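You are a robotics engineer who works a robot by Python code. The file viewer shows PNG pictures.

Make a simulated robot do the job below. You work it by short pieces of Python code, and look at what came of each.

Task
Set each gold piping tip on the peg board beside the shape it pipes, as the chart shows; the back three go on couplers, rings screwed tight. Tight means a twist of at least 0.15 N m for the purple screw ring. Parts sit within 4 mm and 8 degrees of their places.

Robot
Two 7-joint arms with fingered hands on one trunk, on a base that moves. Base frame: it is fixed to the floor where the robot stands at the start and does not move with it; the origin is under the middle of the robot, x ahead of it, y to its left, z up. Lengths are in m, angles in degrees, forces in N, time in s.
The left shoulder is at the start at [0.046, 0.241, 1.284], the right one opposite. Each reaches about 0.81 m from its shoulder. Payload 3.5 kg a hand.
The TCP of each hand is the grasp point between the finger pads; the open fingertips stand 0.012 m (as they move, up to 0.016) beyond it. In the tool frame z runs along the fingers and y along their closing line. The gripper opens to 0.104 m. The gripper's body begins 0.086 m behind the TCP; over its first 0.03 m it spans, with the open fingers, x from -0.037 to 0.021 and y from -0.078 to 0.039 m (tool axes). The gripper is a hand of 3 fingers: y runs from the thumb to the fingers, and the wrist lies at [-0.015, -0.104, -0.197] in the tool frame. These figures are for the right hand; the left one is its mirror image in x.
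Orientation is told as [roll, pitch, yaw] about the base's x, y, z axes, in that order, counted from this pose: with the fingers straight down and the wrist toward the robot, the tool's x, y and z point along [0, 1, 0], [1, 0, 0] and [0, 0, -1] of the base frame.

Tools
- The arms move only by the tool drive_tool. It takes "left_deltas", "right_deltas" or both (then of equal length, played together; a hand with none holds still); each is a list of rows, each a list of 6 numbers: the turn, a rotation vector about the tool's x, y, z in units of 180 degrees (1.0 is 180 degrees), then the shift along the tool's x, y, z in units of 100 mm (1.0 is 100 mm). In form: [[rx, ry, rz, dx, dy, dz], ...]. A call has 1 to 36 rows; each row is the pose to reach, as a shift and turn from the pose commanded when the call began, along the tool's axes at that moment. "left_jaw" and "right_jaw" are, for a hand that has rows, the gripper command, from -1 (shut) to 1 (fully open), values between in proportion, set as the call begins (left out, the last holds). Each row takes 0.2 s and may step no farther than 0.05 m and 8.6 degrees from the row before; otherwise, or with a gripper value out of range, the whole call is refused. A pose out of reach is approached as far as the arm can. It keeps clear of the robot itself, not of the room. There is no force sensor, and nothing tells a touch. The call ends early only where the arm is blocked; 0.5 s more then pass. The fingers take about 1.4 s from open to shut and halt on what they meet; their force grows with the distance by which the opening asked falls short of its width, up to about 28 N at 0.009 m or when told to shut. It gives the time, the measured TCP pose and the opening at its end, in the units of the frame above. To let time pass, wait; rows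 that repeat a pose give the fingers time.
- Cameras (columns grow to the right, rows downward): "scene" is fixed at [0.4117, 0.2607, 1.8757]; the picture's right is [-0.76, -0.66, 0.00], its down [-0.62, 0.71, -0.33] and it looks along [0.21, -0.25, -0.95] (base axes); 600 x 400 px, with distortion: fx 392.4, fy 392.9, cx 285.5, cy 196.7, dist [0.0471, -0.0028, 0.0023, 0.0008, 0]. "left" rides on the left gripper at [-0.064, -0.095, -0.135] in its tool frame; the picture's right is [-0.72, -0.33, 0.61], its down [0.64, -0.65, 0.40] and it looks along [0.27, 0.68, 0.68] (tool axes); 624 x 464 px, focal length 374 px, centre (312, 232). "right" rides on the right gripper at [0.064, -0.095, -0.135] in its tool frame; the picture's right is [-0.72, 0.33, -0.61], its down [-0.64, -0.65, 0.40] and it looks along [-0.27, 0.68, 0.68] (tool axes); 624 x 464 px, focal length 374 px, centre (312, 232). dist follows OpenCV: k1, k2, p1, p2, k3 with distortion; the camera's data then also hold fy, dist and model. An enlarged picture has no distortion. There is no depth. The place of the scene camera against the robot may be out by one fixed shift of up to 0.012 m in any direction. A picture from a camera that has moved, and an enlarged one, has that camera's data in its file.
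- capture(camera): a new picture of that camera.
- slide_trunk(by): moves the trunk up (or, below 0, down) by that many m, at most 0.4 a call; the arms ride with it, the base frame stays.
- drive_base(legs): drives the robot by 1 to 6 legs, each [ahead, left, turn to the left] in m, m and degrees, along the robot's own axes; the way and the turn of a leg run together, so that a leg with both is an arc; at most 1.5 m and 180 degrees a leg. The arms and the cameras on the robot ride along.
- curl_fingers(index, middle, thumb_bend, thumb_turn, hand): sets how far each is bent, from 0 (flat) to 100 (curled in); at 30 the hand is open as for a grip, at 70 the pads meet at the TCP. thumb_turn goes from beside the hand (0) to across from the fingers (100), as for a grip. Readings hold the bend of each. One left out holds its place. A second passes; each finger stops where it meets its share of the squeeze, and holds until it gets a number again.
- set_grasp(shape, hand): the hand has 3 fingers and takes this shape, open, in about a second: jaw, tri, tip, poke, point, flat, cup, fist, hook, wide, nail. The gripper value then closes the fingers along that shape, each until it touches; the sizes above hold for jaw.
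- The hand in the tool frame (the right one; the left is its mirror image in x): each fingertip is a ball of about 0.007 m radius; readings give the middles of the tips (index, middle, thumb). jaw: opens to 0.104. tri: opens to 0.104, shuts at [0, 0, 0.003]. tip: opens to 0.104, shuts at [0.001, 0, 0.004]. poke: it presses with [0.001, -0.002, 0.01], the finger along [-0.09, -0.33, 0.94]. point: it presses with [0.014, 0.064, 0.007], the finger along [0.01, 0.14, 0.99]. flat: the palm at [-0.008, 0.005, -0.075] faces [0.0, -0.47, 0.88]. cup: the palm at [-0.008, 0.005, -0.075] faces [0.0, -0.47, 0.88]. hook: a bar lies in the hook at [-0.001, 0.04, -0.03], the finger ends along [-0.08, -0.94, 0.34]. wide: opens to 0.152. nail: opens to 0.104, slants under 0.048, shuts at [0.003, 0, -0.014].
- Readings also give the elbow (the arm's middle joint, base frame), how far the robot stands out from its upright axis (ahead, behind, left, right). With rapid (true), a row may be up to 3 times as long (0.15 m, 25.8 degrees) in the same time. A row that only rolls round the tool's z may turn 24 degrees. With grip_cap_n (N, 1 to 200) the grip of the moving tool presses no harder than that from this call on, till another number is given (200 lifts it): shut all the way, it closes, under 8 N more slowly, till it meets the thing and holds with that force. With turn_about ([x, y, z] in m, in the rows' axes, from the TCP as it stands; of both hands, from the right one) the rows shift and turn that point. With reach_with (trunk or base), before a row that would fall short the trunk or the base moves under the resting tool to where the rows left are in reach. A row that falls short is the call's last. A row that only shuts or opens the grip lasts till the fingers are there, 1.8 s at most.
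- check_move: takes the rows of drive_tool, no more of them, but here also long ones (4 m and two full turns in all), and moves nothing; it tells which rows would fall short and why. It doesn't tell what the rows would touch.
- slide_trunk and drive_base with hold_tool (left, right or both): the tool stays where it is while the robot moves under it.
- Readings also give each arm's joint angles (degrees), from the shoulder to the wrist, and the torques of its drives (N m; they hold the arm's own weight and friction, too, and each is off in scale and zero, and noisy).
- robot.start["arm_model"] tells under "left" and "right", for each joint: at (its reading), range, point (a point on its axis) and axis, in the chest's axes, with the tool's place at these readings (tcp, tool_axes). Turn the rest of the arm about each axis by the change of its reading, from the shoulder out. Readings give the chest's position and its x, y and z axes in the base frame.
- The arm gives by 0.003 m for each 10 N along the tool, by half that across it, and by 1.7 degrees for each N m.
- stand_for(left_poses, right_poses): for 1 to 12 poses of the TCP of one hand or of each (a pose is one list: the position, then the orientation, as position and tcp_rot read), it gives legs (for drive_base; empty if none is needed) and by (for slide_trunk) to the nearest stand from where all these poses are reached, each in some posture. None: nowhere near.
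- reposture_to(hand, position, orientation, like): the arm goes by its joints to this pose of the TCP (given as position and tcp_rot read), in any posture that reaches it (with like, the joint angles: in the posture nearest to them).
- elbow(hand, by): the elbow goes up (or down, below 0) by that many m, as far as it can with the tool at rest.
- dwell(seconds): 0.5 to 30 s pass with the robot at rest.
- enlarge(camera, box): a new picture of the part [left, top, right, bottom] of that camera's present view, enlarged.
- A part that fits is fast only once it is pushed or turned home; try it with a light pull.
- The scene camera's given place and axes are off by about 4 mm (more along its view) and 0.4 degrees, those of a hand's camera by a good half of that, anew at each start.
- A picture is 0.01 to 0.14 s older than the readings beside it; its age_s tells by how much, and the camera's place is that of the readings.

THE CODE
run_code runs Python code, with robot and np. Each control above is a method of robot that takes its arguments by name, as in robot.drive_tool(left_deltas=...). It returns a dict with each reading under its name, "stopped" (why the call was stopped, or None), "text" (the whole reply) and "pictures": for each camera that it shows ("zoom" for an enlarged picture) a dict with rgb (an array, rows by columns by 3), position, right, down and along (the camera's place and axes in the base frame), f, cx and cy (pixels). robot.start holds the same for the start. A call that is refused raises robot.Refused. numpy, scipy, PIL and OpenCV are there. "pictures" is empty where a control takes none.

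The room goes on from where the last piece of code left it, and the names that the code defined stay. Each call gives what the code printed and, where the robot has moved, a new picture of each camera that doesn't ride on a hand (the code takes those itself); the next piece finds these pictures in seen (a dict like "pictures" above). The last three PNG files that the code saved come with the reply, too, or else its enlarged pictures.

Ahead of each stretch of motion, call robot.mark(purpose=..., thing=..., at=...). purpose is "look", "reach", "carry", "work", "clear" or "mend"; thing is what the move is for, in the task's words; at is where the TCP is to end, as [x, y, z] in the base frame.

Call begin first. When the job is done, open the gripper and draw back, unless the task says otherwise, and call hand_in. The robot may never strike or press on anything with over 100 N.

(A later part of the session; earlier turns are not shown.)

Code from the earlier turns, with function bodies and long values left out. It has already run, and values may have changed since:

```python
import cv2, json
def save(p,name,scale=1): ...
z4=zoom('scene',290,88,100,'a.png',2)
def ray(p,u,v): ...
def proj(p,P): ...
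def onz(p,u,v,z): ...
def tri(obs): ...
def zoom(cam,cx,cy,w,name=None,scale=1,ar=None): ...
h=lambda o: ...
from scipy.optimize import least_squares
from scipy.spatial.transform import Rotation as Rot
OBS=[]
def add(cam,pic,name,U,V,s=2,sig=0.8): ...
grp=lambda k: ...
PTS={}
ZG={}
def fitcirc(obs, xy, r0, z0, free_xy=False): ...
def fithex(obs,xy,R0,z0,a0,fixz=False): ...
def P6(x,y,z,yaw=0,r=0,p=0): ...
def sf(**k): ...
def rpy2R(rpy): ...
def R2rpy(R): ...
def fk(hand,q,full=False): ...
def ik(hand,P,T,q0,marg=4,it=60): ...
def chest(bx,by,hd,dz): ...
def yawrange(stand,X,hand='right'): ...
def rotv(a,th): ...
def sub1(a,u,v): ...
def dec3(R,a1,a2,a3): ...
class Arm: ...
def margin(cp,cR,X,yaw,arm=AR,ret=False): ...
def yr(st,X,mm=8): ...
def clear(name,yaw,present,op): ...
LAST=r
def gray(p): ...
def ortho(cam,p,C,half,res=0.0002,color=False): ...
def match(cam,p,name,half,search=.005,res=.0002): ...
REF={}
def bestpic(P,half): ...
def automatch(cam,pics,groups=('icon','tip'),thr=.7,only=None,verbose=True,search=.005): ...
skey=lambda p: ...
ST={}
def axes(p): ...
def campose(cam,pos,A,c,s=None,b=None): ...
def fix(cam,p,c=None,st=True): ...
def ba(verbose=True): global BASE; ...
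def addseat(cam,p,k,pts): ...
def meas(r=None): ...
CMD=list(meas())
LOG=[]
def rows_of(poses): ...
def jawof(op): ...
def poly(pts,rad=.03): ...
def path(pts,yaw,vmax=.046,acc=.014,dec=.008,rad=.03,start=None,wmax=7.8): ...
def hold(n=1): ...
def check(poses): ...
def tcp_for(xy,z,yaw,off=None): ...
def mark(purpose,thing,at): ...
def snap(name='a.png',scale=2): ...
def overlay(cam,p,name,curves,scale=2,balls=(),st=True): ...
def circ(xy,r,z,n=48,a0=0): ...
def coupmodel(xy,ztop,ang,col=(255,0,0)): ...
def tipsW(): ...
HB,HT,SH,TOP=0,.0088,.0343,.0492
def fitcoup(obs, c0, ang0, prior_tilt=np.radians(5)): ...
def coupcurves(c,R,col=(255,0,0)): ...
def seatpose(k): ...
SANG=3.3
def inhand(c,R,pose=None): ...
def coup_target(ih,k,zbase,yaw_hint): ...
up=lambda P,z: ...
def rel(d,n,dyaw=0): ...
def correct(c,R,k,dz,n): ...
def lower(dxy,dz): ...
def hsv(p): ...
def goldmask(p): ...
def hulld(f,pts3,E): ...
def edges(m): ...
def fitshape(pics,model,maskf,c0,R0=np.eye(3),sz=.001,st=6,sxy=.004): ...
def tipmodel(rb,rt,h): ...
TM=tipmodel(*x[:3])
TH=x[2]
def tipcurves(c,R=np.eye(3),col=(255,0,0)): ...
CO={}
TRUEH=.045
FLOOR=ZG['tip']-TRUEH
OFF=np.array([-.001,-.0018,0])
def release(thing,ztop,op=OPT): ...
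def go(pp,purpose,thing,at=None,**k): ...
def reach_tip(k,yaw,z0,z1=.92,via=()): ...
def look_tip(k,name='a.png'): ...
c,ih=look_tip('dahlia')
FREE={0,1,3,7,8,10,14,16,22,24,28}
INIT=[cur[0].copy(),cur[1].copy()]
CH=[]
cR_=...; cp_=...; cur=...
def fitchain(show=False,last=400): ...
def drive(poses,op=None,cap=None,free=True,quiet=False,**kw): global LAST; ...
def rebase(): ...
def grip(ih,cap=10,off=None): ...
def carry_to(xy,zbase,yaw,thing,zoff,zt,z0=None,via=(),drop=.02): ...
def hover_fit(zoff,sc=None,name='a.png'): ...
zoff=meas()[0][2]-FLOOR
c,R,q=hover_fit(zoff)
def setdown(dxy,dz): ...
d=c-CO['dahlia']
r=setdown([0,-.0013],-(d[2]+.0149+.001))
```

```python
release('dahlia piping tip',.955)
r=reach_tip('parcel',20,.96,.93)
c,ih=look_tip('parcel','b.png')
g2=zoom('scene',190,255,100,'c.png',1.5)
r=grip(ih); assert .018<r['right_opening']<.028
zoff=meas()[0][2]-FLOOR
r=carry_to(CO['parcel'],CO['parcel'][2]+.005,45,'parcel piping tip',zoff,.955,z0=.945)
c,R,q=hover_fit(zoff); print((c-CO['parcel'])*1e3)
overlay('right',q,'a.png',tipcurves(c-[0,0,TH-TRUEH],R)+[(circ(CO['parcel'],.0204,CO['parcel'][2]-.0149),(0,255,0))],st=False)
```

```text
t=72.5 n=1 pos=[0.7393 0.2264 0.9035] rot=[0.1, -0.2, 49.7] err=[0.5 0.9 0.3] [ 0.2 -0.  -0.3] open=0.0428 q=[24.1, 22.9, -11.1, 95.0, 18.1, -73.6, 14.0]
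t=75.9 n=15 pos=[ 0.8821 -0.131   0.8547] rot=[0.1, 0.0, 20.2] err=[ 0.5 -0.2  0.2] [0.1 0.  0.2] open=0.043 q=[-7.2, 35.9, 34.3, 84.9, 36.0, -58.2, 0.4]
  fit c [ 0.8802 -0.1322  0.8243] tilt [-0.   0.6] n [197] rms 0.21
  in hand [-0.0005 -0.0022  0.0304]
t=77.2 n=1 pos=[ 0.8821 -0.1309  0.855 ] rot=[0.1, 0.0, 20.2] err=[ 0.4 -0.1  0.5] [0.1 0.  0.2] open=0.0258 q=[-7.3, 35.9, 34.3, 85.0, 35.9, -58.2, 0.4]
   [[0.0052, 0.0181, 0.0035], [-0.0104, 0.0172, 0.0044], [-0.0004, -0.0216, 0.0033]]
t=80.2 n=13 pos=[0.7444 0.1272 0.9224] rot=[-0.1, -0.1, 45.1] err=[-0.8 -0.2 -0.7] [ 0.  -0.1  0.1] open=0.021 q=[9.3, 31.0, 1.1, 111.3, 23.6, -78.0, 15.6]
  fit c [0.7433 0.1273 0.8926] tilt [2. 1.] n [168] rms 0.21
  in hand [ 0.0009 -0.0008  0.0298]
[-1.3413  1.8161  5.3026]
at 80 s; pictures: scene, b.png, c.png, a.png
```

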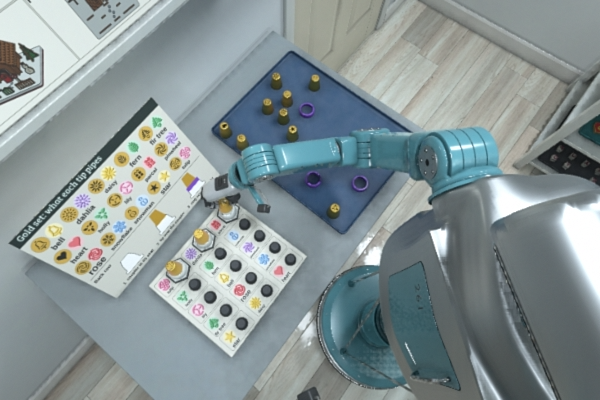

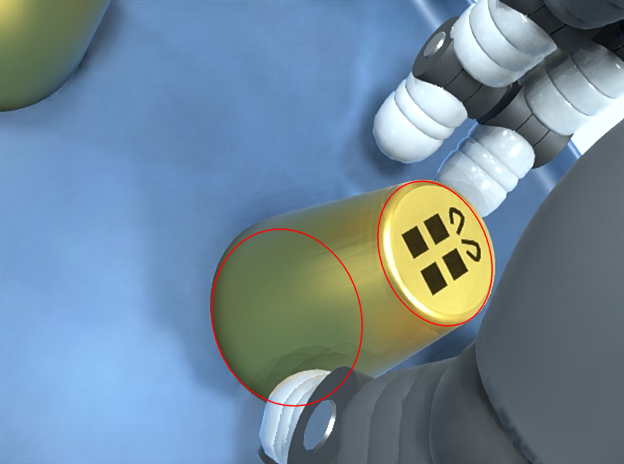

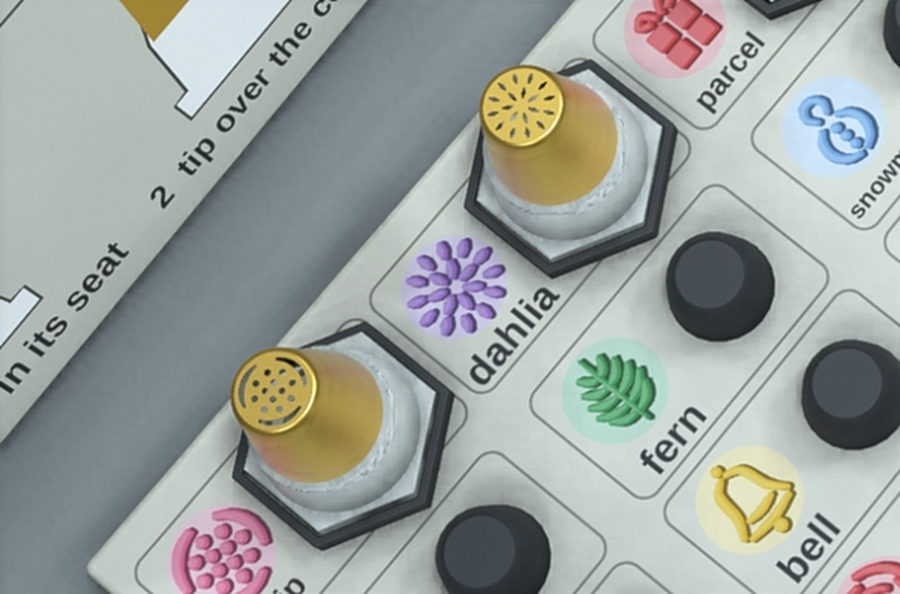

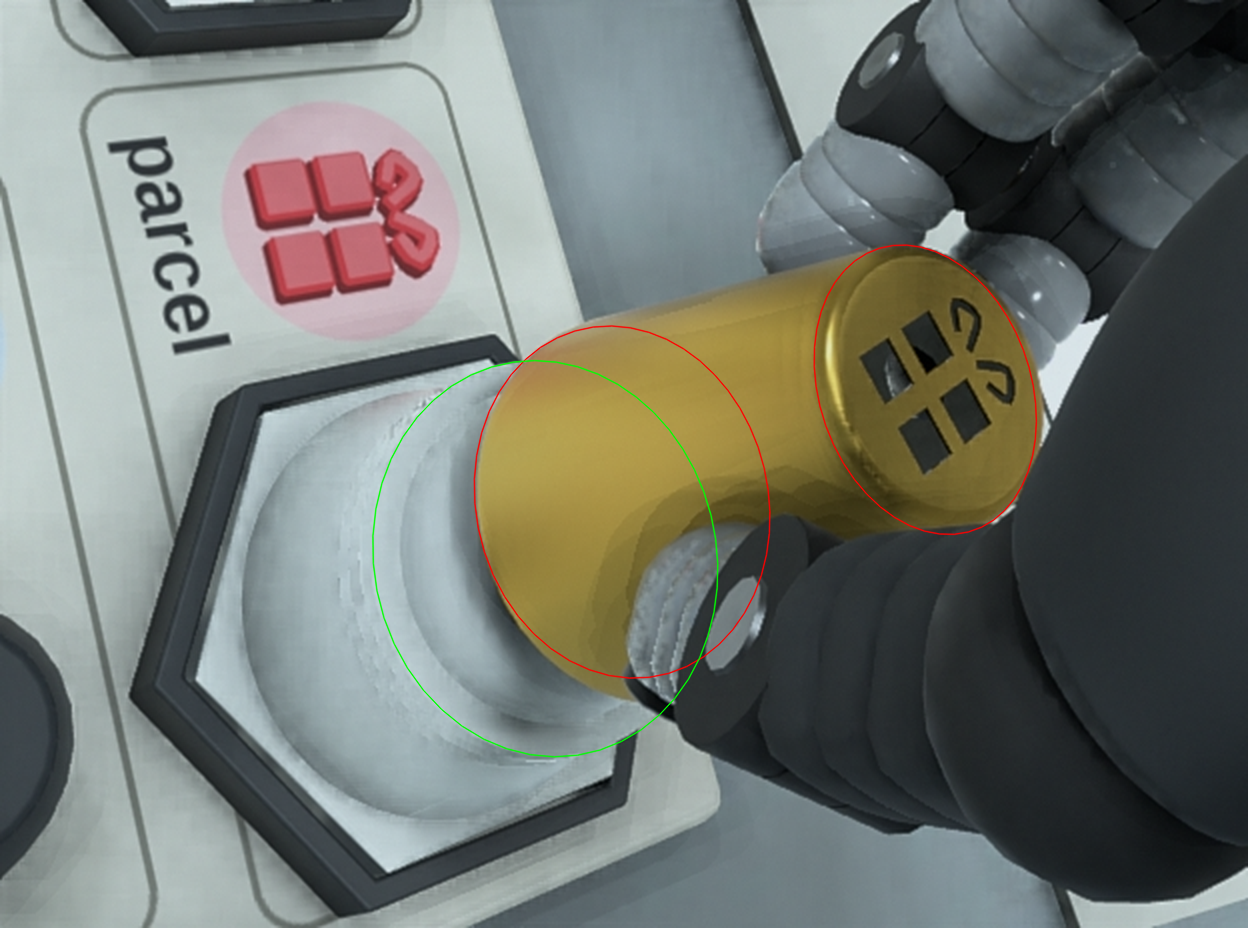

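```python
d=c-CO['parcel']
r=setdown([.0003,-.0013],-(d[2]+.0149+.001)); print(r['right_joint torques'])
g1=zoom('right',260,320,240,'a.png',1.5)
cp,cR=np.array(LAST['chest position']),np.array(LAST['chest axes']).T
for k in CO: print(k,[(y,int(margin(cp,cR,[*CO[k][:2],.88],y))) for y in range(-60,190,15)])
for k in ('ringA','ringB','ringC'): print(k,PTS['ring:'+k],[(y,int(margin(cp,cR,[*PTS['ring:'+k][:2],.84],y)),int(margin(cp,cR,[*PTS['ring:'+k][:2],.93],y))) for y in range(45,190,15)])
```

```text
t=81.6 n=5 pos=[0.7463 0.1258 0.9022] rot=[-0.1, -0.2, 45.1] err=[ 0.9 -0.3  0.4] [ 0.1 -0.2  0.1] open=0.021 q=[7.9, 30.2, 0.6, 108.8, 22.6, -74.3, 14.9]
[6.1, 4.73, 2.38, 3.64, -0.12, 0.56, 0.04]
parcel [(-60, 14), (-45, 21), (-30, 26), (-15, 31), (0, 36), (15, 37), (30, 36), (45, 38), (60, 41), (75, 47), (90, 53), (105, 61), (120, 56), (135, 46), (150, 39), (165, 29), (180, 19)]
dahlia [(-60, 23), (-45, 28), (-30, 29), (-15, 32), (0, 38), (15, 44), (30, 51), (45, 51), (60, 54), (75, 59), (90, 63), (105, 54), (120, 42), (135, 28), (150, -99), (165, -99), (180, -99)]
tulip [(-60, -99), (-45, -99), (-30, -99), (-15, 28), (0, 40), (15, 46), (30, 51), (45, 55), (60, 54), (75, 49), (90, 40), (105, 26), (120, -99), (135, -99), (150, -99), (165, -99), (180, -99)]
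ringA [ 0.6317 -0.1042  0.8412] [(45, 17, 2), (60, 21, 7), (75, 26, 12), (90, 30, 17), (105, 34, 22), (120, 31, 26), (135, 34, 30), (150, 37, 33), (165, 47, 34), (180, 43, 35)]
ringB [ 0.5236 -0.1805  0.8412] [(45, 9, -99), (60, 16, 1), (75, 19, 4), (90, 21, 7), (105, 24, 10), (120, 21, 12), (135, 18, 13), (150, 27, 13), (165, 26, 13), (180, 25, 12)]
ringC [ 0.7898 -0.2644  0.8412] [(45, 43, 35), (60, 40, 34), (75, 38, 31), (90, 38, 27), (105, 29, 26), (120, 18, 24), (135, 5, 23), (150, -99, 21), (165, -99, 15), (180, 14, 21)]
at 82 s; pictures: scene, a.png
```

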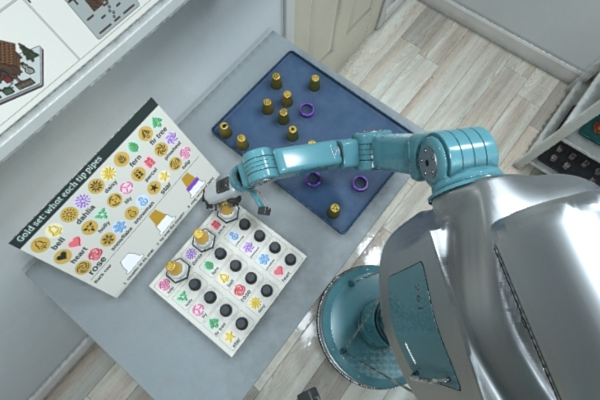

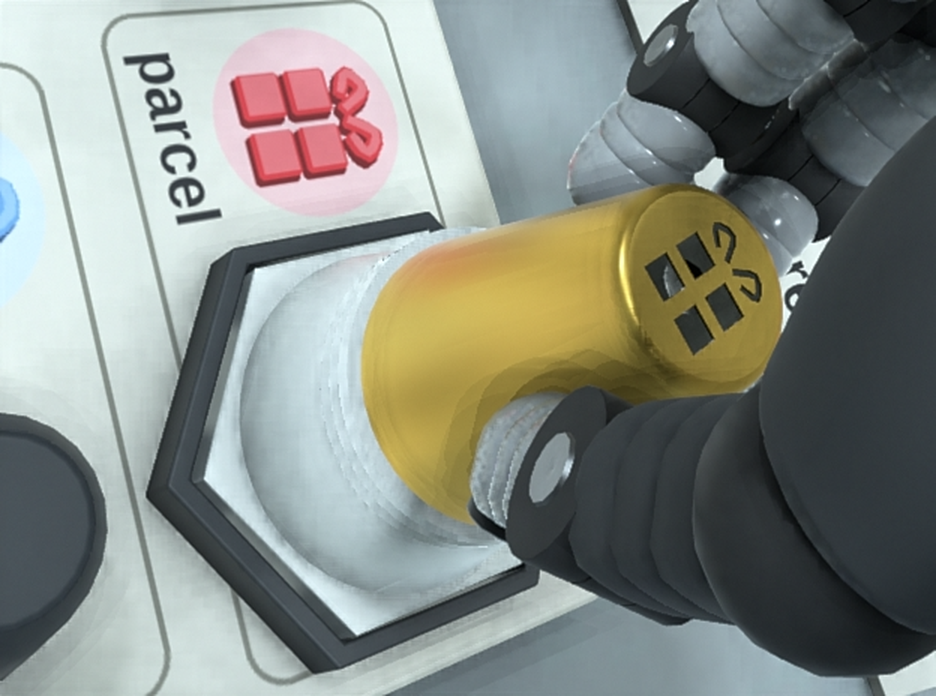

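```python
release('parcel piping tip',.955,op=.05)
OFFR=np.array([-.002,-.002,0]); ZR=.8395
def reach_ring(k,yaw,z0,z1=.93,via=(),dz=.008):
    g=tcp_for(PTS['ring:'+k],ZR+dz,yaw,OFFR)
    return go(path([up(CMD[0],z0),*via,up(g,z1),g],yaw),'reach','purple screw ring',at=g-[0,0,dz],op=.06)
r=reach_ring('ringC',105,.955)
def ringcurves(c,R=np.eye(3),col=(255,0,0)): return [(circ([0,0],.0182,.0142)@R.T+c,col),(circ([0,0],.0222,.0142)@R.T+c,col),(circ([0,0],.023,0)@R.T+c,col)]
q=zoom('right',280,310,240); c0=np.r_[PTS['ring:ringC'][:2],ZG['ring']-.0142]
overlay('right',q,'a.png',ringcurves(c0),st=False,balls=[(t,.007) for t in tipsW()])
g2=zoom('scene',205,238,130,'b.png',2)
```

```text
t=83.2 n=1 pos=[0.7462 0.126  0.9022] rot=[-0.1, -0.1, 45.1] err=[ 0.8 -0.1  0.4] [ 0.  -0.1  0.1] open=0.0492 q=[7.9, 30.1, 0.6, 108.7, 22.6, -74.2, 14.9]
t=86.8 n=16 pos=[ 0.7876 -0.2621  0.8489] rot=[-0.2, -0.2, 104.9] err=[0.2 0.9 1.4] [ 0.2 -0.1 -0.1] open=0.06 q=[-16.3, 54.2, 37.5, 48.1, 91.6, -91.0, -113.8]
at 87 s; pictures: scene, a.png, b.png
```

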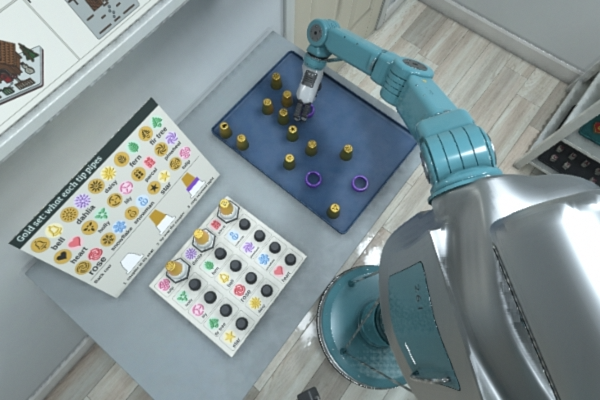

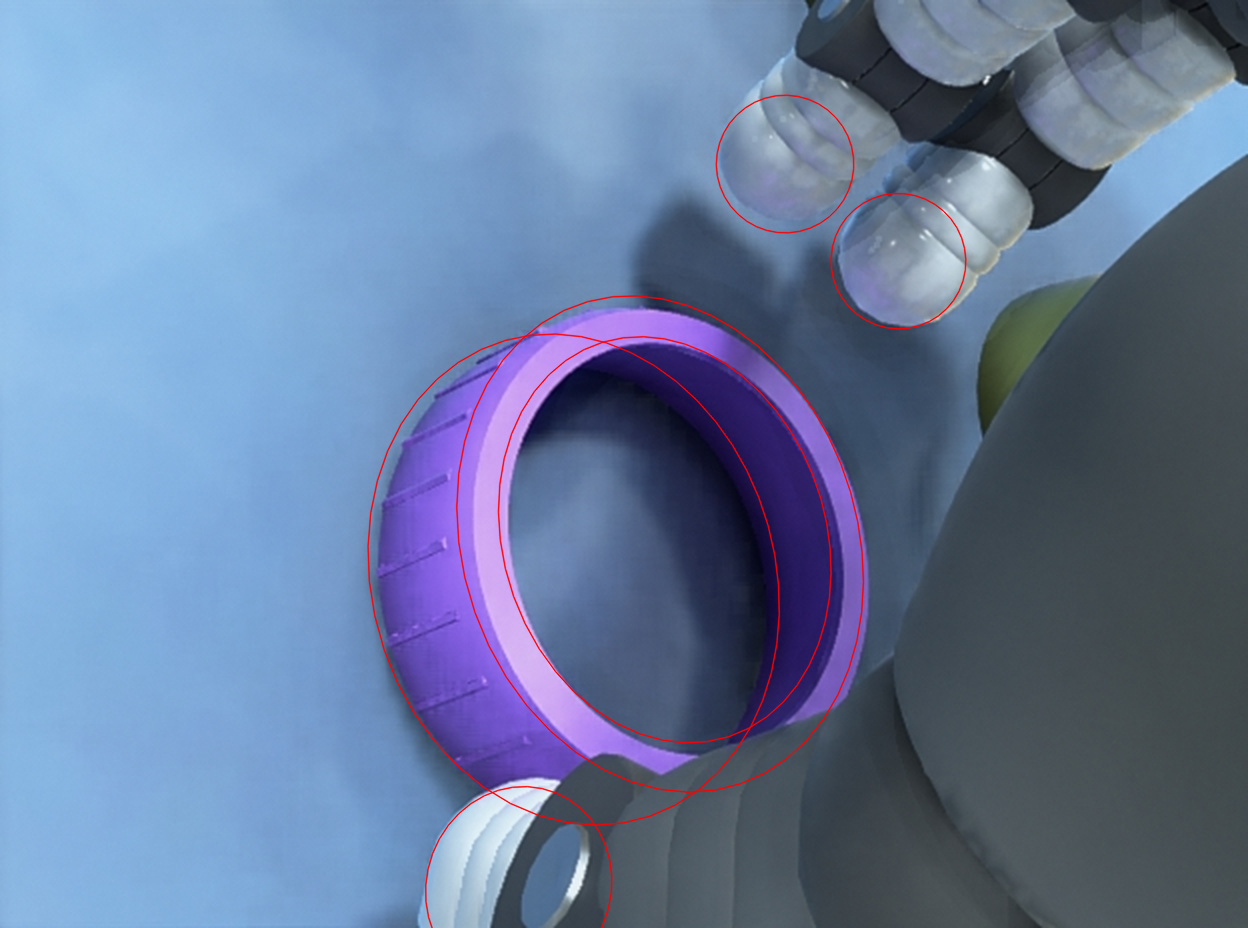

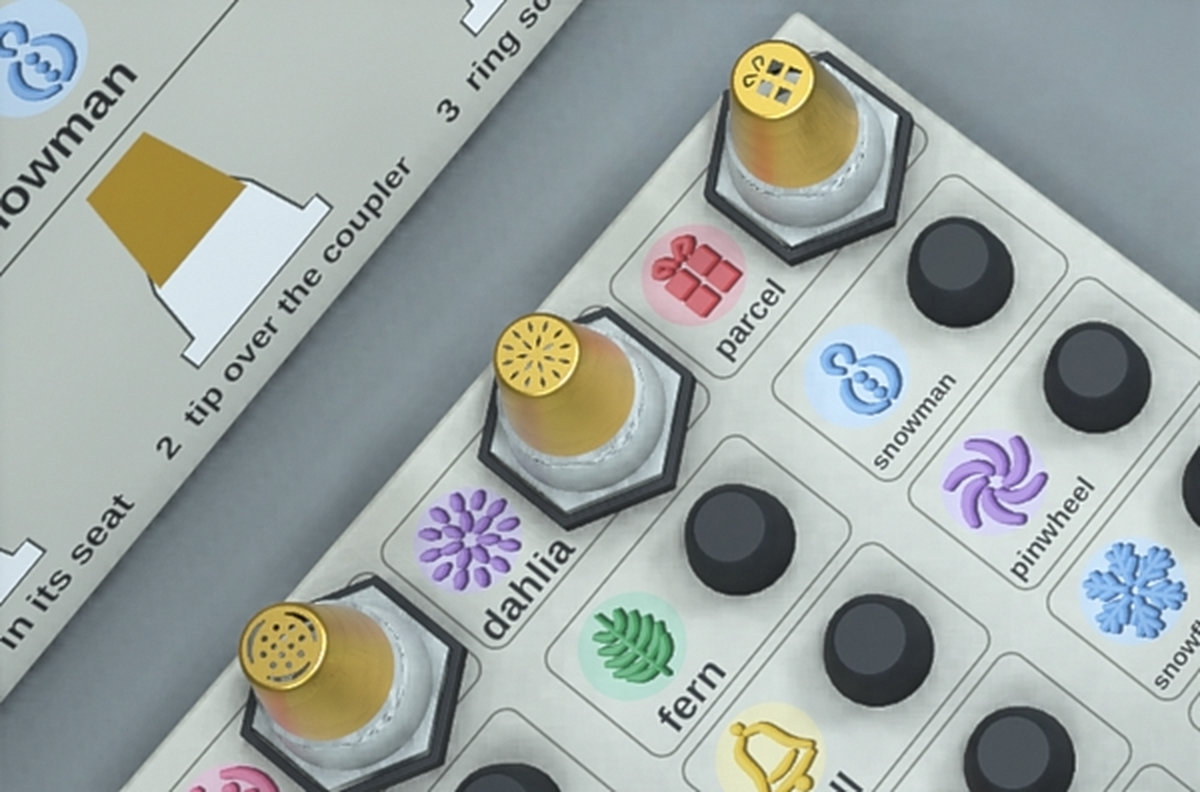

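```python
def purple(p):
    H=hsv(p); m=((H[...,0]>245)&(H[...,0]<300)&(H[...,1]>.2)).astype(np.uint8)
    return cv2.morphologyEx(m,cv2.MORPH_OPEN,np.ones((3,3),np.uint8))
fq=fix('right',q,st=False)
x,e=fitcirc([(fq,[(508,510),(540,405),(640,343),(770,415),(843,590),(812,700),(680,755),(570,685)],2),(fix('scene',z4),[(730,640),(800,585),(874,648),(803,708)],2)],PTS['ring:ringC'][:2],.018,.841,True); print(x,e)
xr=fitcirc([(fq,[(508,510),(540,405),(640,343),(770,415),(843,590),(812,700),(680,755),(570,685)],2)],PTS['ring:ringC'][:2],.018,.841,True); print(xr)
cen=np.r_[x[2:4],x[1]-.0142]
def ringmodel(a,b,c_,h=.0142): return np.r_[circ([0,0],a,.0142,72),circ([0,0],b,.009,72),circ([0,0],c_,.0142-h,72)]
E=edges(purple(q)); k=np.linalg.norm(cen-fq['position'])/fq['f']; y=np.array([.0215,.0228,.0228])
for gate in (.002,.001):
    S=E[np.abs(hulld(fq,ringmodel(*y)+cen,E)+.5)*k<gate]
    y=least_squares(lambda y:(hulld(fq,ringmodel(*y)+cen,S)+.5)*k/.0003,y,x_scale=1e-3,loss='soft_l1').x
print(y); RM=ringmodel(*y)
c,R=fitshape([('right',q)],RM,purple,c0,sz=.0002,st=.3); ih=inhand(c,R)[0]; print(ih,cen)
```

```text
[ 0.0182  0.841   0.7909 -0.2643] [-0.2  -0.11  0.28 -0.83  0.73  1.    0.31 -0.29 -0.75 -0.99  0.68  0.15]
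(array([ 0.    ,  0.9833,  0.7477, -0.3677]), array([ 0.,  0.,  0., -0.,  0.,  0., -0., -0.]))
[0.0221 0.0229 0.0225]
  fit c [ 0.7909 -0.2645  0.827 ] tilt [0.1 0. ] n [181] rms 0.14
[-0.0025 -0.0032  0.0219] [ 0.7909 -0.2643  0.8268]
at 87 s; pictures: none, as the robot has not moved
```

```python
def grip_ring(ih,cap=10):
    d=CMD[1]@np.r_[(ih-OFFR)[:2],0]*.8; d[2]=ZR+.0003-meas()[0][2]
    drive(rel(d,3),free=False)
    r=drive(hold(),op=0,cap=cap,free=False); print('  ',r['right_fingertips'],r['right_joint torques']); return r
r=grip_ring(ih)
q=zoom('right',280,310,240); c,R=fitshape([('right',q)],RM,purple,c,sz=.0003,st=1); IHR=inhand(c,R)[0]; print(IHR)
overlay('right',q,'a.png',ringcurves(c,R),st=False,balls=[(t,.007) for t in tipsW()])
```

```text
t=87.7 n=3 pos=[ 0.7897 -0.2625  0.8379] rot=[-0.2, -0.2, 104.9] err=[ 1.6  1.2 -0.6] [ 0.2 -0.1 -0.1] open=0.06 q=[-13.8, 54.3, 35.5, 44.7, 90.9, -90.5, -115.9]
t=89.4 n=1 pos=[ 0.7895 -0.2624  0.8377] rot=[-0.1, -0.2, 104.9] err=[ 1.4  1.3 -0.8] [ 0.2 -0.  -0.1] open=0.037 q=[-13.8, 54.2, 35.5, 44.7, 90.9, -90.5, -115.9]
   [[0.0069, 0.0246, 0.0049], [-0.0113, 0.0256, 0.0039], [-0.0002, -0.0296, 0.0025]] [1.05, 12.64, 2.92, 2.28, 0.52, -0.28, 0.08]
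  fit c [ 0.7908 -0.2655  0.8269] tilt [-0.8  0.1] n [153] rms 0.17
[-0.0005 -0.0034  0.0108]
at 89 s; pictures: scene, a.png
```

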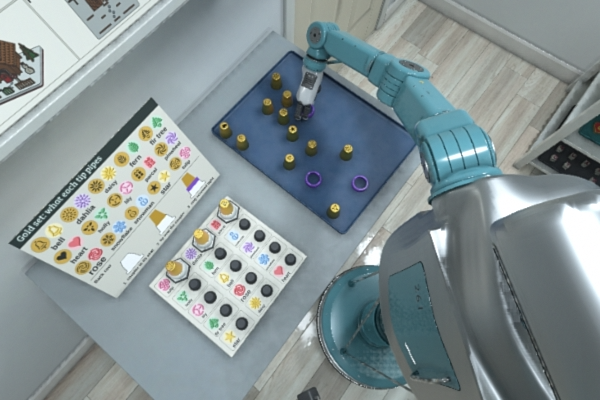

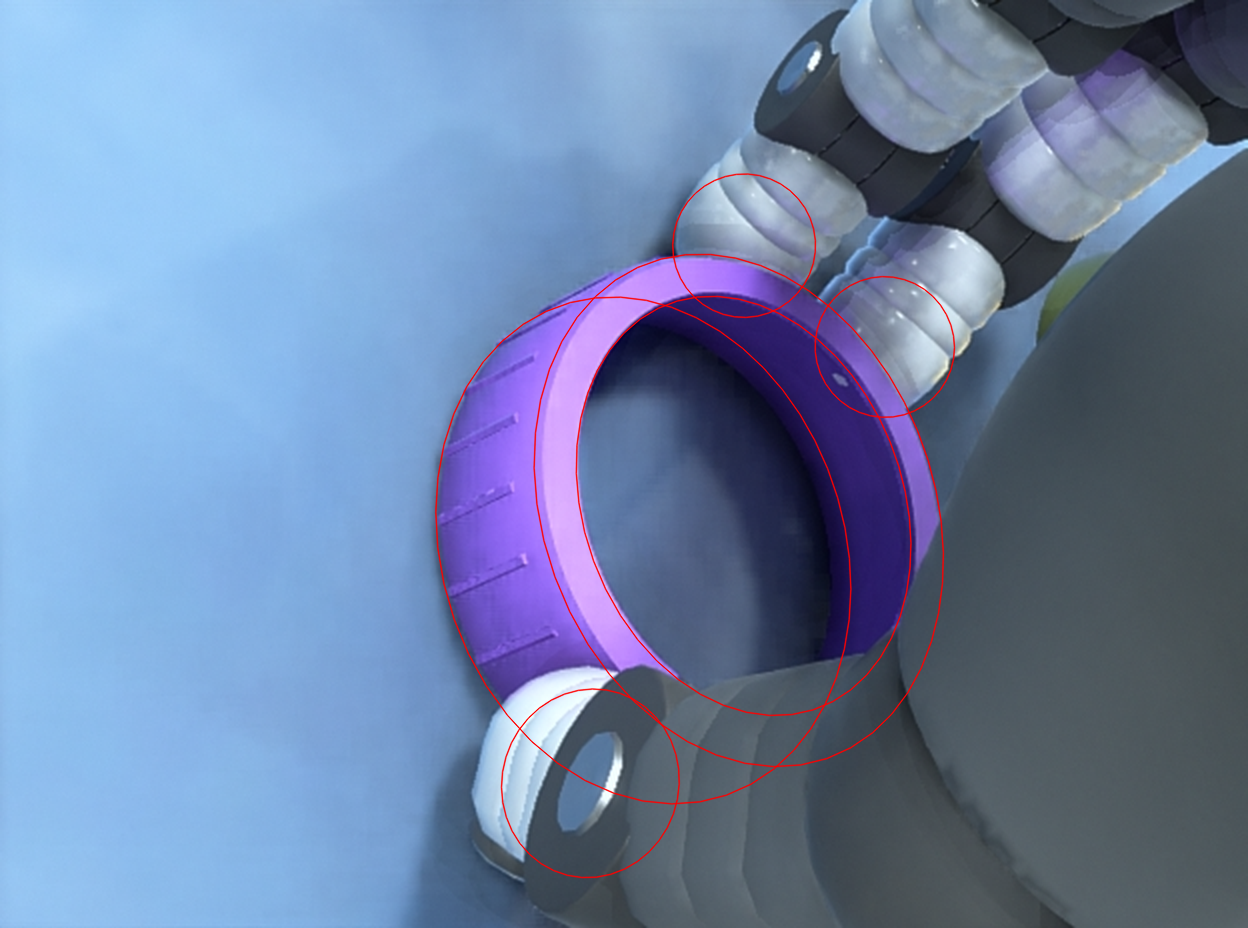

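```python
ZSH=ZG['icon']+SH; ZTOP=ZSH+TRUEH; print(ZSH,ZTOP)
def carry_ring(k,yaw,z0=.93,via=()):
    g=np.r_[CO[k][:2],ZTOP+.005]-rpy2R([0,0,yaw])@np.r_[-.0015,-.003,IHR[2]]
    return go(path([up(CMD[0],z0),*via,up(g,.965),g],yaw),'carry','purple screw ring',at=up(g,ZSH+.008))
def ring_fit(name='a.png',k=None,scale=2,sz=.0004,st=1.5):
    P,T=meas(); q=zoom('right',280,310,240)
    c,R=fitshape([('right',q)],RM,purple,P+T@IHR,sz=sz,st=st); print('  in hand',inhand(c,R)[0], '' if k is None else ((c-np.r_[CO[k][:2],ZSH])*1e3).round(1))
    cur=ringcurves(c,R)
    if k: cur+=[(circ(CO[k],.012,ZTOP-.0015),(0,255,0)),(circ(CO[k],.0204,ZSH),(0,255,0)),(circ(CO[k],.0292,ZG['icon']+HT,6,SANG),(0,255,0))]
    if name: overlay('right',q,name,cur,st=False,scale=scale)
    return c,R,q
r=carry_ring('parcel',130,z0=.95); print(r['right_fingertips'],r['right_joint torques'])
c,R,q=ring_fit(k='parcel')
```

```text
0.8747112443914314 0.9197112443914315
t=93.0 n=16 pos=[0.7419 0.1276 0.9361] rot=[-0.1, 0.1, 129.8] err=[0.3 0.8 0.6] [-0.  -0.1 -0.2] open=0.0376 q=[34.7, 45.1, -16.8, 76.0, 83.6, -89.4, -74.6]
[[0.0067, 0.0245, 0.0031], [-0.0113, 0.0256, 0.0039], [-0.0002, -0.0296, 0.0025]] [9.78, 7.1, 3.98, 3.34, 0.66, 0.18, 0.08]
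  fit c [0.7469 0.1252 0.9251] tilt [-1.7  0. ] n [153] rms 0.16
  in hand [-0.0023 -0.005   0.011 ] [ 2.3 -0.2 50.4]
at 93 s; pictures: scene, a.png
```

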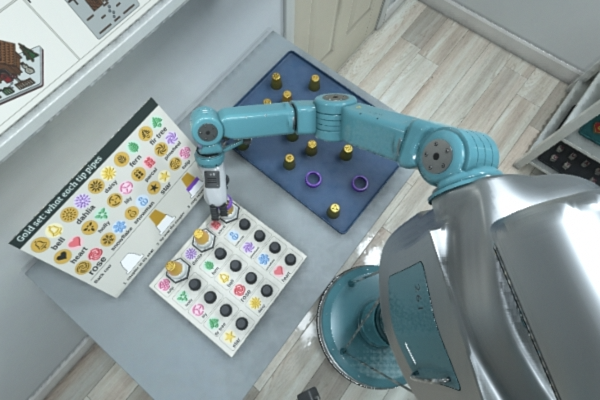

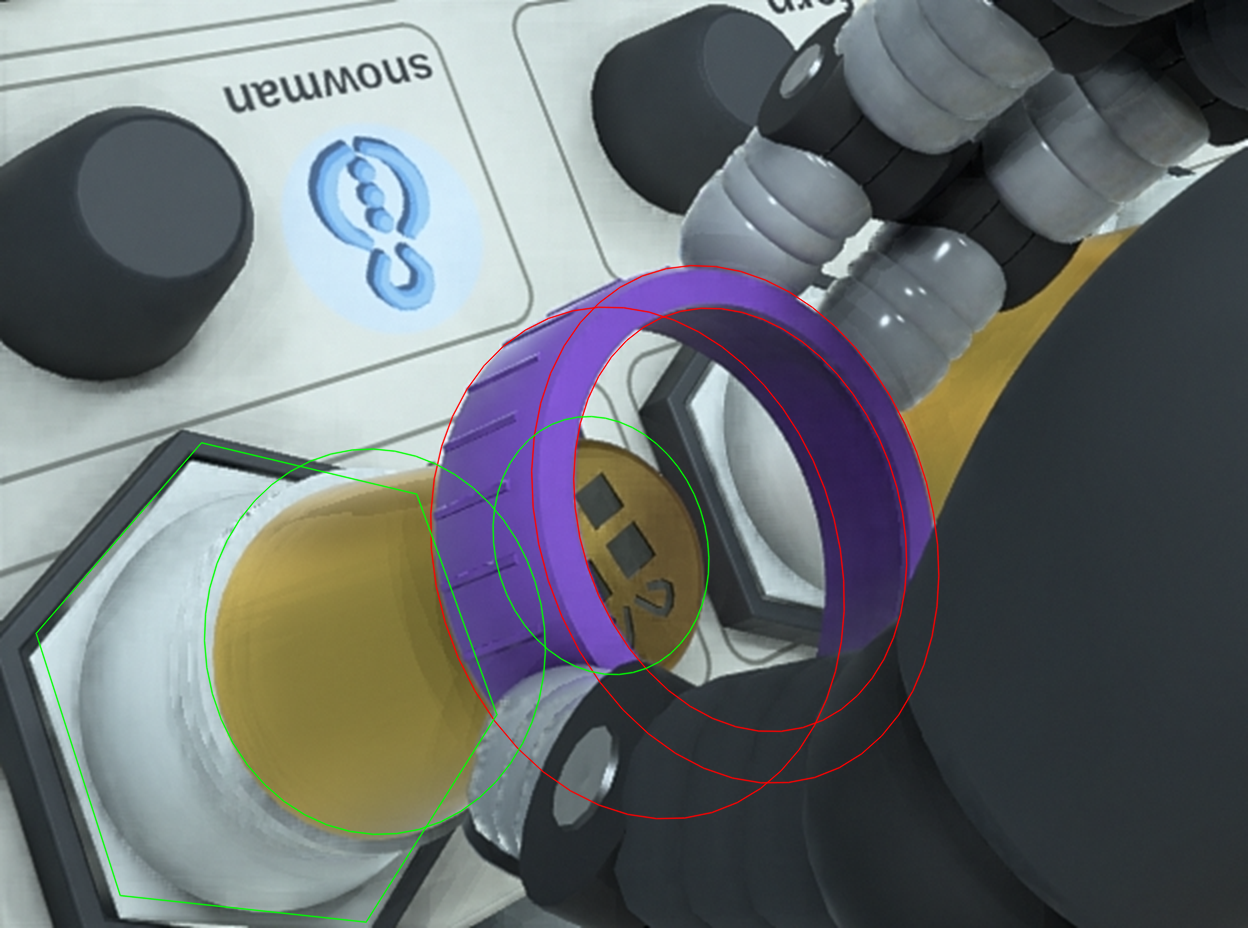

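```python
def localize(only=None):
    ps=[zoom('right',130,230,260),zoom('right',250,130,300),zoom('right',130,360,260)]
    n0=len(OBS); automatch('right',ps,('icon',),thr=.92,only=only)
    if len(OBS)>n0: ba(False)
    return len(OBS)-n0
def fitshape(pics,model,maskf,c0,R0=np.eye(3),sz=.001,st=6,sxy=.004,stn=False):
    data=[(fix(cam,p,st=stn),edges(maskf(p))) for cam,p in pics]
    x=np.zeros(5)
    pose=lambda x:(np.array(c0)+x[:3],Rot.from_rotvec([x[3],x[4],0]).as_matrix()@R0)
    for gate in (.004,.002,.001,.0006):
        c,R=pose(x); sel=[]
        for f,E in data:
            k=np.linalg.norm(c-f['position'])/f['f']; sel.append((f,E[np.abs(hulld(f,model@R.T+c,E)+.5)*k<gate],k))
        def res(x):
            c,R=pose(x)
            return np.r_[np.concatenate([(hulld(f,model@R.T+c,E)+.5)*k/.0006 for f,E,k in sel]),x[:2]/sxy,x[2]/sz,x[3:]/np.radians(st)]
        x=least_squares(res,x,x_scale=[1e-3]*3+[.03]*2,loss='soft_l1',f_scale=.7).x
    c,R=pose(x); r_=res(x)[:-5]*.6
    print('  fit c',c,'tilt',np.degrees(Rot.from_matrix(R).as_rotvec()[:2]).round(1),'n',[len(s[1]) for s in sel],'rms',np.sqrt((r_**2).mean()).round(2))
    return c,R
localize(); add('right',q,'peg:snowman',161,195,sig=1.5); ba()
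def updateCO():
    for k,(U,V) in {'parcel':(774,117),'dahlia':(561,367),'tulip':(335,629)}.items(): CO[k]=onz(fix('scene',COPIC),U/2,V/2,ZG['icon']+TOP)
    global ZSH,ZTOP; ZSH=ZG['icon']+SH; ZTOP=ZSH+TRUEH
COPIC=None
print({k:(CO[k],seatpose(k)) for k in CO})
```

```text
right icon:bell:0.96(1.3,-1.5) icon:daisy:0.97(1.4,-1.4) icon:heart:0.94(1.3,-1.3) icon:pinwheel:0.98(1.1,-1.2) icon:pinwheel:0.98(1.1,-1.2) icon:snowflake:0.97(1.2,-1.2) icon:snowman:0.98(1.2,-1.1) icon:rose:0.96(1.4,-1.5)
rms 0.55 base [ 1.4423 -0.3041] 0.003
scene [ 0.1  -0.08  0.02] [-5.4 -7.8  3.8]
left [ 0.06  0.08 -0.08] [ 1.1 -0.9 -1. ]
right [-0.12  0.02 -0.16] [ 0.6 -2.1  3.6]
{'coup': 0.8754, 'icon': 0.8401, 'peg': 0.8623, 'ring': 0.8409, 'tip': 0.8713, 'seat': 0.8486} sd z 0.0015 sd xy [0.0007 0.0007] sd cam [0.0009 0.0008 0.0011]
stations [([0.02, 0.02, -0.04], [-0.0, 0.4, -1.0]), ([0.03, -0.01, -0.01], [-0.1, 0.3, -0.1]), ([0.03, 0.01, -0.01], [-0.2, 0.1, 0.0])]
{'parcel': (array([0.7446, 0.1255, 0.8896]), array([0.7457, 0.1256, 0.8486])), 'dahlia': (array([0.7384, 0.2247, 0.8896]), array([0.7395, 0.2252, 0.8486])), 'tulip': (array([0.7328, 0.324 , 0.8896]), array([0.7336, 0.3251, 0.8486]))}
at 93 s; pictures: 192_zoom.png, 193_zoom.png, 194_zoom.png
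```

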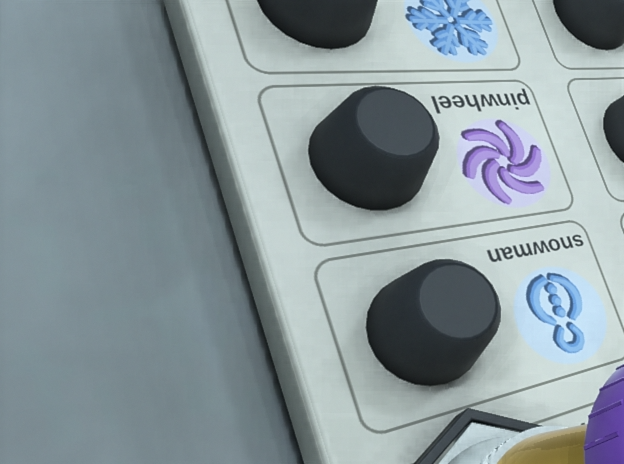

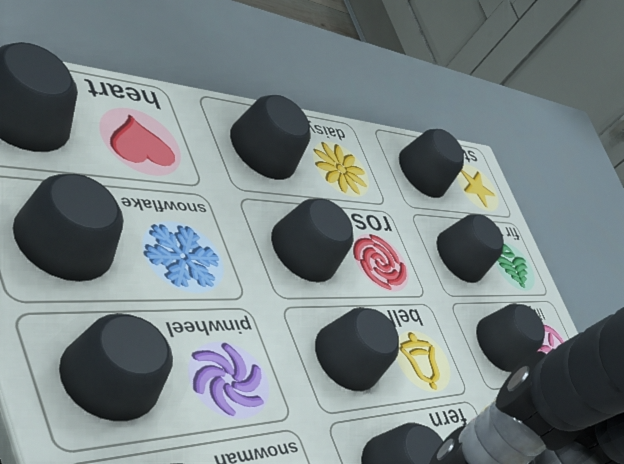

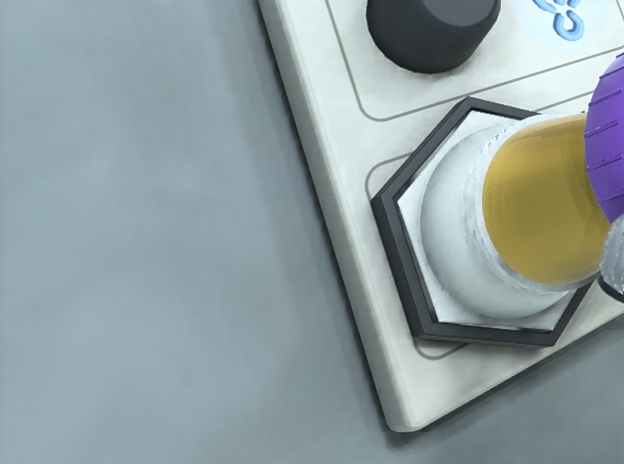

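```python
def updateCO():
    global ZSH,ZTOP,FLOOR
    for k in CO: CO[k]=np.r_[seatpose(k)[:2]+{'parcel':[-.0001,.0002],'dahlia':[0,-.0001],'tulip':[.0002,-.0003]}[k],ZG['icon']+TOP]
    ZSH=ZG['icon']+SH; ZTOP=ZSH+TRUEH; FLOOR=ZG['tip']-TRUEH
updateCO()
def ring_fit(name='a.png',k=None,scale=2,sz=.0004,st=1.5):
    P,T=meas(); q=zoom('right',280,310,240)
    s=ST.get(skey(q),np.zeros(6)); P=P+s[3:]
    c,R=fitshape([('right',q)],RM,purple,P+T@IHR,sz=sz,st=st,stn=True); print('  in hand',T.T@(c-P), '' if k is None else ((c-np.r_[CO[k][:2],ZSH])*1e3).round(1))
    cur=ringcurves(c,R)
    if k: cur+=[(circ(CO[k],.012,ZTOP-.0015),(0,255,0)),(circ(CO[k],.0204,ZSH),(0,255,0)),(circ(CO[k],.0292,ZG['icon']+HT,6,SANG),(0,255,0))]
    if name: overlay('right',q,name,cur,scale=scale)
    return c,R,q
c,R,q=ring_fit(k='parcel')
```

```text
fit c [0.7468 0.1264 0.9252] tilt [-1.8  0.5] n [152] rms 0.15
  in hand [-0.003  -0.0043  0.011 ] [ 1.1  0.6 50.7]
at 93 s; pictures: a.png
```

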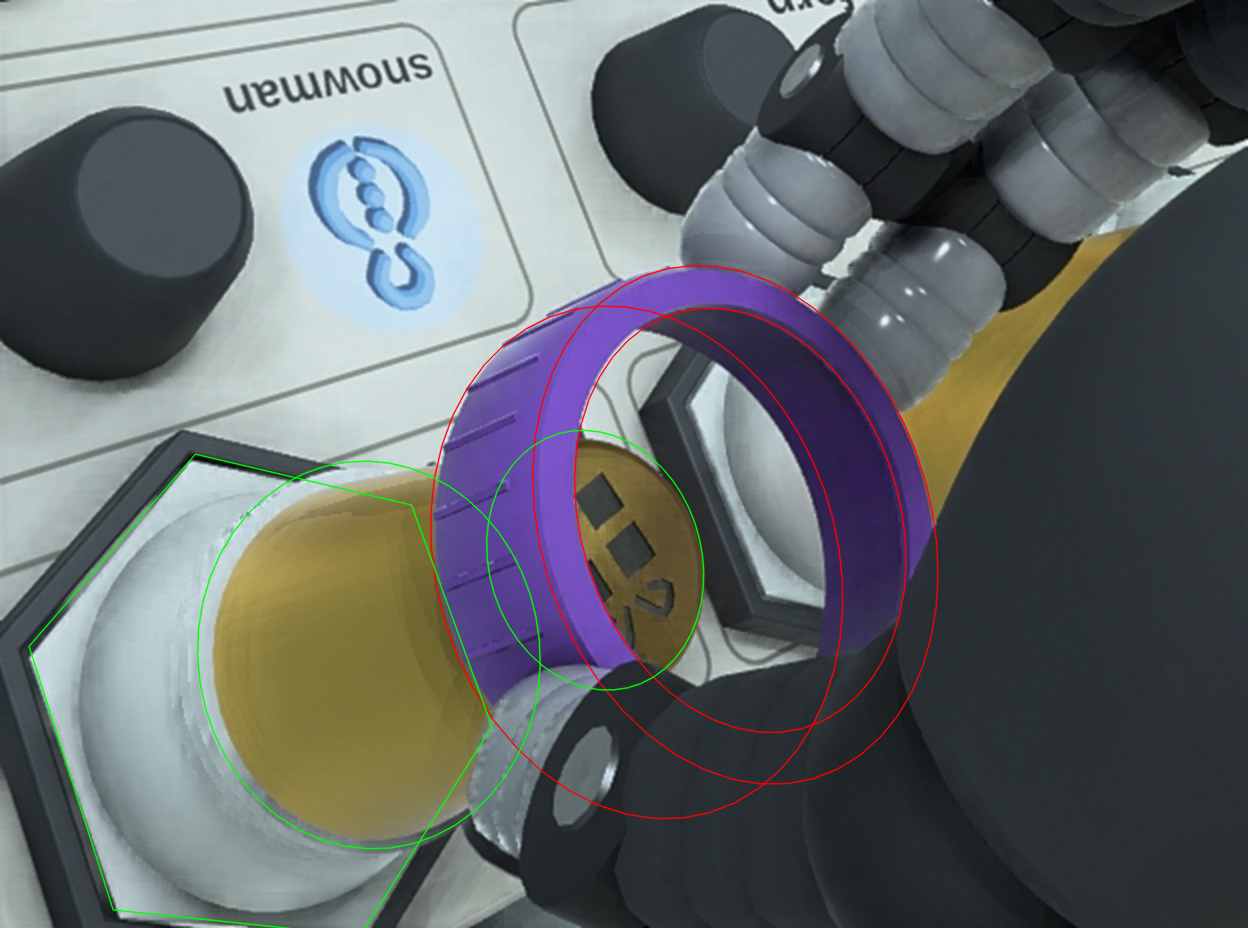

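```python
IHR=np.array([-.003,-.0043,.011])
P,T=CMD; dz=-(.0507-.001)
pp=[(P+[-.0008*min(1,u*6),-.0008*min(1,u*6),dz*u],T) for u in (.06,.22,.45,.68,.85,.95,1)]
r=drive(pp,free=False); print(r['right_fingertips'],r['right_joint torques'])
localize(); c,R,q=ring_fit(k='parcel')
```

```text
t=94.7 n=7 pos=[0.7405 0.1277 0.8867] rot=[0.0, 0.1, 129.8] err=[-0.3  1.7  0.8] [-0.1 -0.1 -0.2] open=0.0371 q=[32.5, 42.2, -18.1, 70.2, 81.6, -85.0, -80.5]
[[0.0067, 0.0245, 0.0031], [-0.0113, 0.0256, 0.0039], [-0.0012, -0.0287, 0.0026]] [9.75, 6.12, 3.32, 3.21, 0.63, 0.16, 0.05]
right icon:daisy:0.97(-1.0,2.3) icon:heart:0.94(-1.0,1.9) icon:pinwheel:0.95(-1.0,1.8) icon:pinwheel:0.98(-1.0,1.8) icon:snowflake:0.97(-1.0,1.9)
  fit c [0.7439 0.1266 0.8754] tilt [-1.9  0.7] n [115] rms 0.15
  in hand [-0.0021 -0.0024  0.0111] [-1.7  0.8  1. ]
at 95 s; pictures: scene, a.png
```

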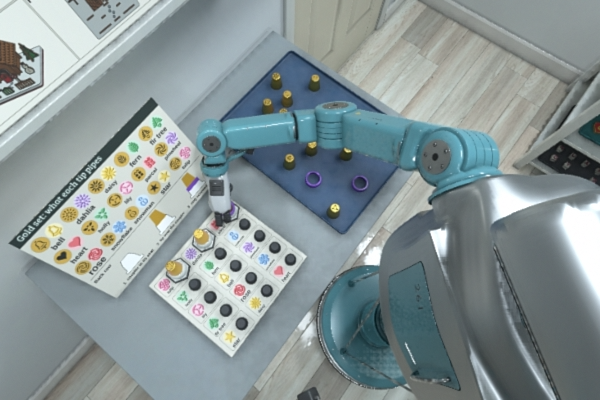

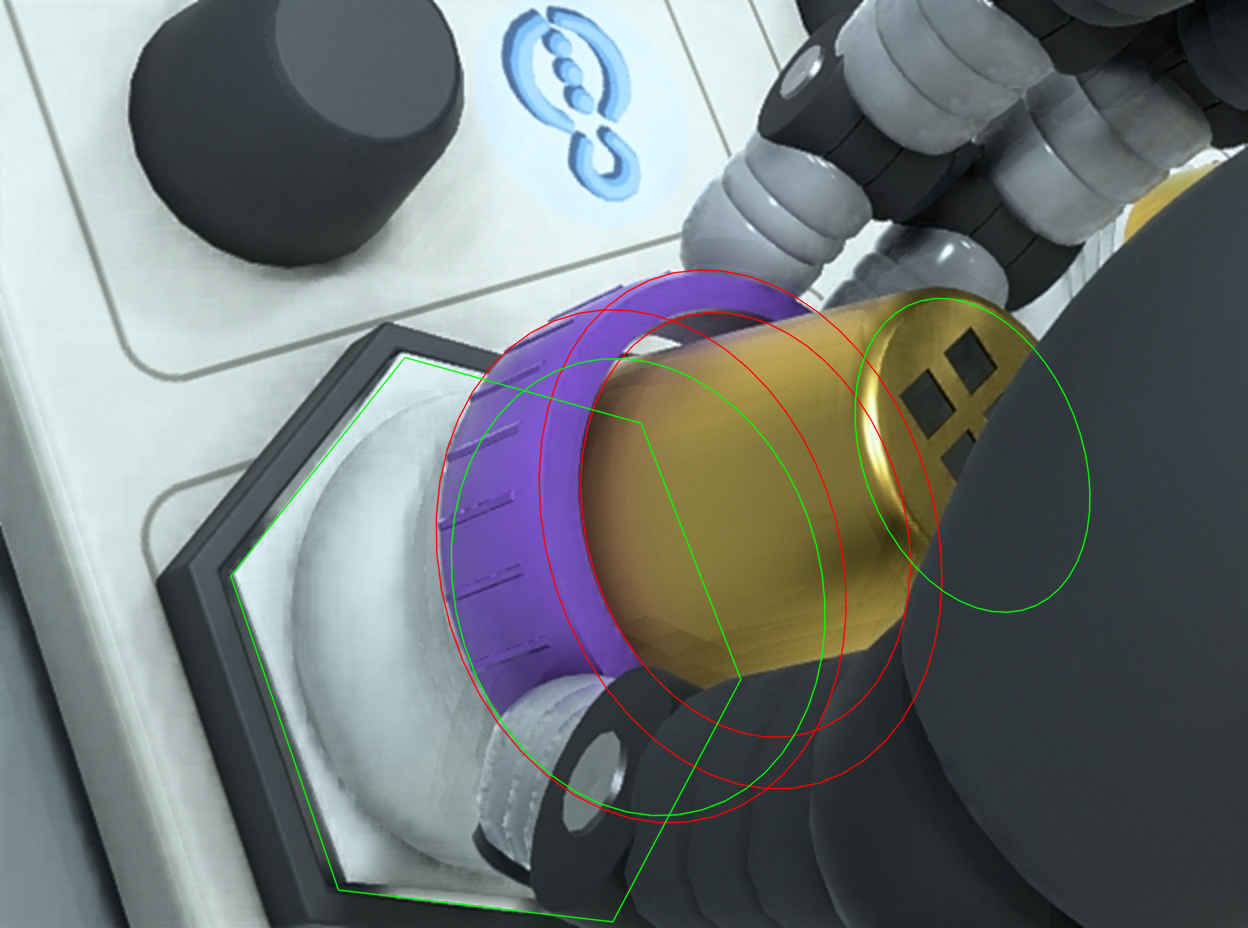

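```python
def boardcheck():
    p=zoom('scene',235,290,150); out=[]
    for n in REF:
        if n.startswith('icon'):
            m=match('scene',p,n,.0105,.006)
            if m is not None and m[1]>.85: out.append(f"{n[5:]}({m[2][0]*1e3:.1f},{m[2][1]*1e3:.1f})")
    print('board',' '.join(out))
boardcheck(); ba()
for k,v in ST.items(): print(k,np.degrees(v[:3]).round(2),(v[3:]*1e3).round(1))
g2=zoom('scene',228,213,100,'b.png',2)
```

```text
board bell(-0.0,-0.0) dahlia(0.1,-0.1) daisy(-0.1,0.0) fern(0.1,-0.1) heart(-0.0,-0.1) pinwheel(-0.0,-0.0) snowflake(-0.1,-0.1) holly(-0.1,0.0) lily(-0.1,0.0) fir(-0.1,0.0) rose(-0.0,-0.1)
rms 0.55 base [ 1.2014 -0.4788] -0.003
scene [ 0.11 -0.07  0.02] [-5.3 -7.3  4.1]
left [ 0.05  0.08 -0.08] [ 0.9 -0.6 -1. ]
right [-0.11  0.   -0.16] [ 0.2 -2.4  3.4]
{'coup': 0.8756, 'icon': 0.8404, 'peg': 0.8625, 'ring': 0.8411, 'tip': 0.8715, 'seat': 0.8488} sd z 0.0015 sd xy [0.0007 0.0006] sd cam [0.0009 0.0008 0.001 ]
stations [([0.03, -0.0, -0.01], [-0.1, 0.4, -0.1]), ([0.06, 0.02, -0.02], [-0.4, 0.6, 0.0]), ([-0.05, -0.02, 0.04], [0.3, -0.6, -0.2])]
(np.float64(0.3603), np.float64(0.0632), np.float64(1.2678)) [-0.02 -0.   -0.  ] [-0.  -0.1  0. ]
(np.float64(0.2832), np.float64(-0.2196), np.float64(1.2165)) [ 0.    0.06 -0.01] [ 0.1  0.1 -0.2]
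(np.float64(0.4117), np.float64(0.2607), np.float64(1.8757)) [-0.  0.  0.] [-0.  0.  0.]
(np.float64(0.5224), np.float64(0.0727), np.float64(1.2165)) [-0.02  0.04  0.04] [-0.4 -0.2  0. ]
(np.float64(0.6814), np.float64(-0.1343), np.float64(1.052)) [-0.03 -0.03  0.03] [ 0.2 -0.3  0.2]
(np.float64(0.6445), np.float64(0.2509), np.float64(1.0217)) [-0.04 -0.03 -0.1 ] [ 0.8 -0.6 -0.4]
(np.float64(0.5555), np.float64(-0.322), np.float64(1.0271)) [-0.03 -0.02  0.05] [ 0.1 -0.1  0.2]
(np.float64(0.6368), np.float64(0.1701), np.float64(1.0243)) [ 0.06 -0.02 -0.02] [0.2 0.5 0.4]
(np.float64(0.6465), np.float64(0.1854), np.float64(1.0361)) [ 0.02 -0.01 -0.01] [-0.  0. -0.]
(np.float64(0.652), np.float64(0.0592), np.float64(1.0216)) [-0.    0.03 -0.02] [-0.2 -0.2  0.4]
(np.float64(0.657), np.float64(0.0546), np.float64(1.0168)) [-0.01  0.03  0.07] [-0.5  0.   0.2]
(np.float64(0.654), np.float64(0.0543), np.float64(1.0089)) [ 0.02  0.02 -0.04] [-0.   0.5 -0.9]
(np.float64(0.6753), np.float64(0.0455), np.float64(1.0162)) [ 0.03 -0.   -0.01] [-0.1  0.4 -0.1]
(np.float64(0.7533), np.float64(0.0127), np.float64(1.0719)) [ 0.06  0.02 -0.02] [-0.4  0.6  0. ]
(np.float64(0.7498), np.float64(0.0136), np.float64(1.0222)) [-0.05 -0.02  0.04] [ 0.3 -0.6 -0.2]
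at 95 s; pictures: b.png
```

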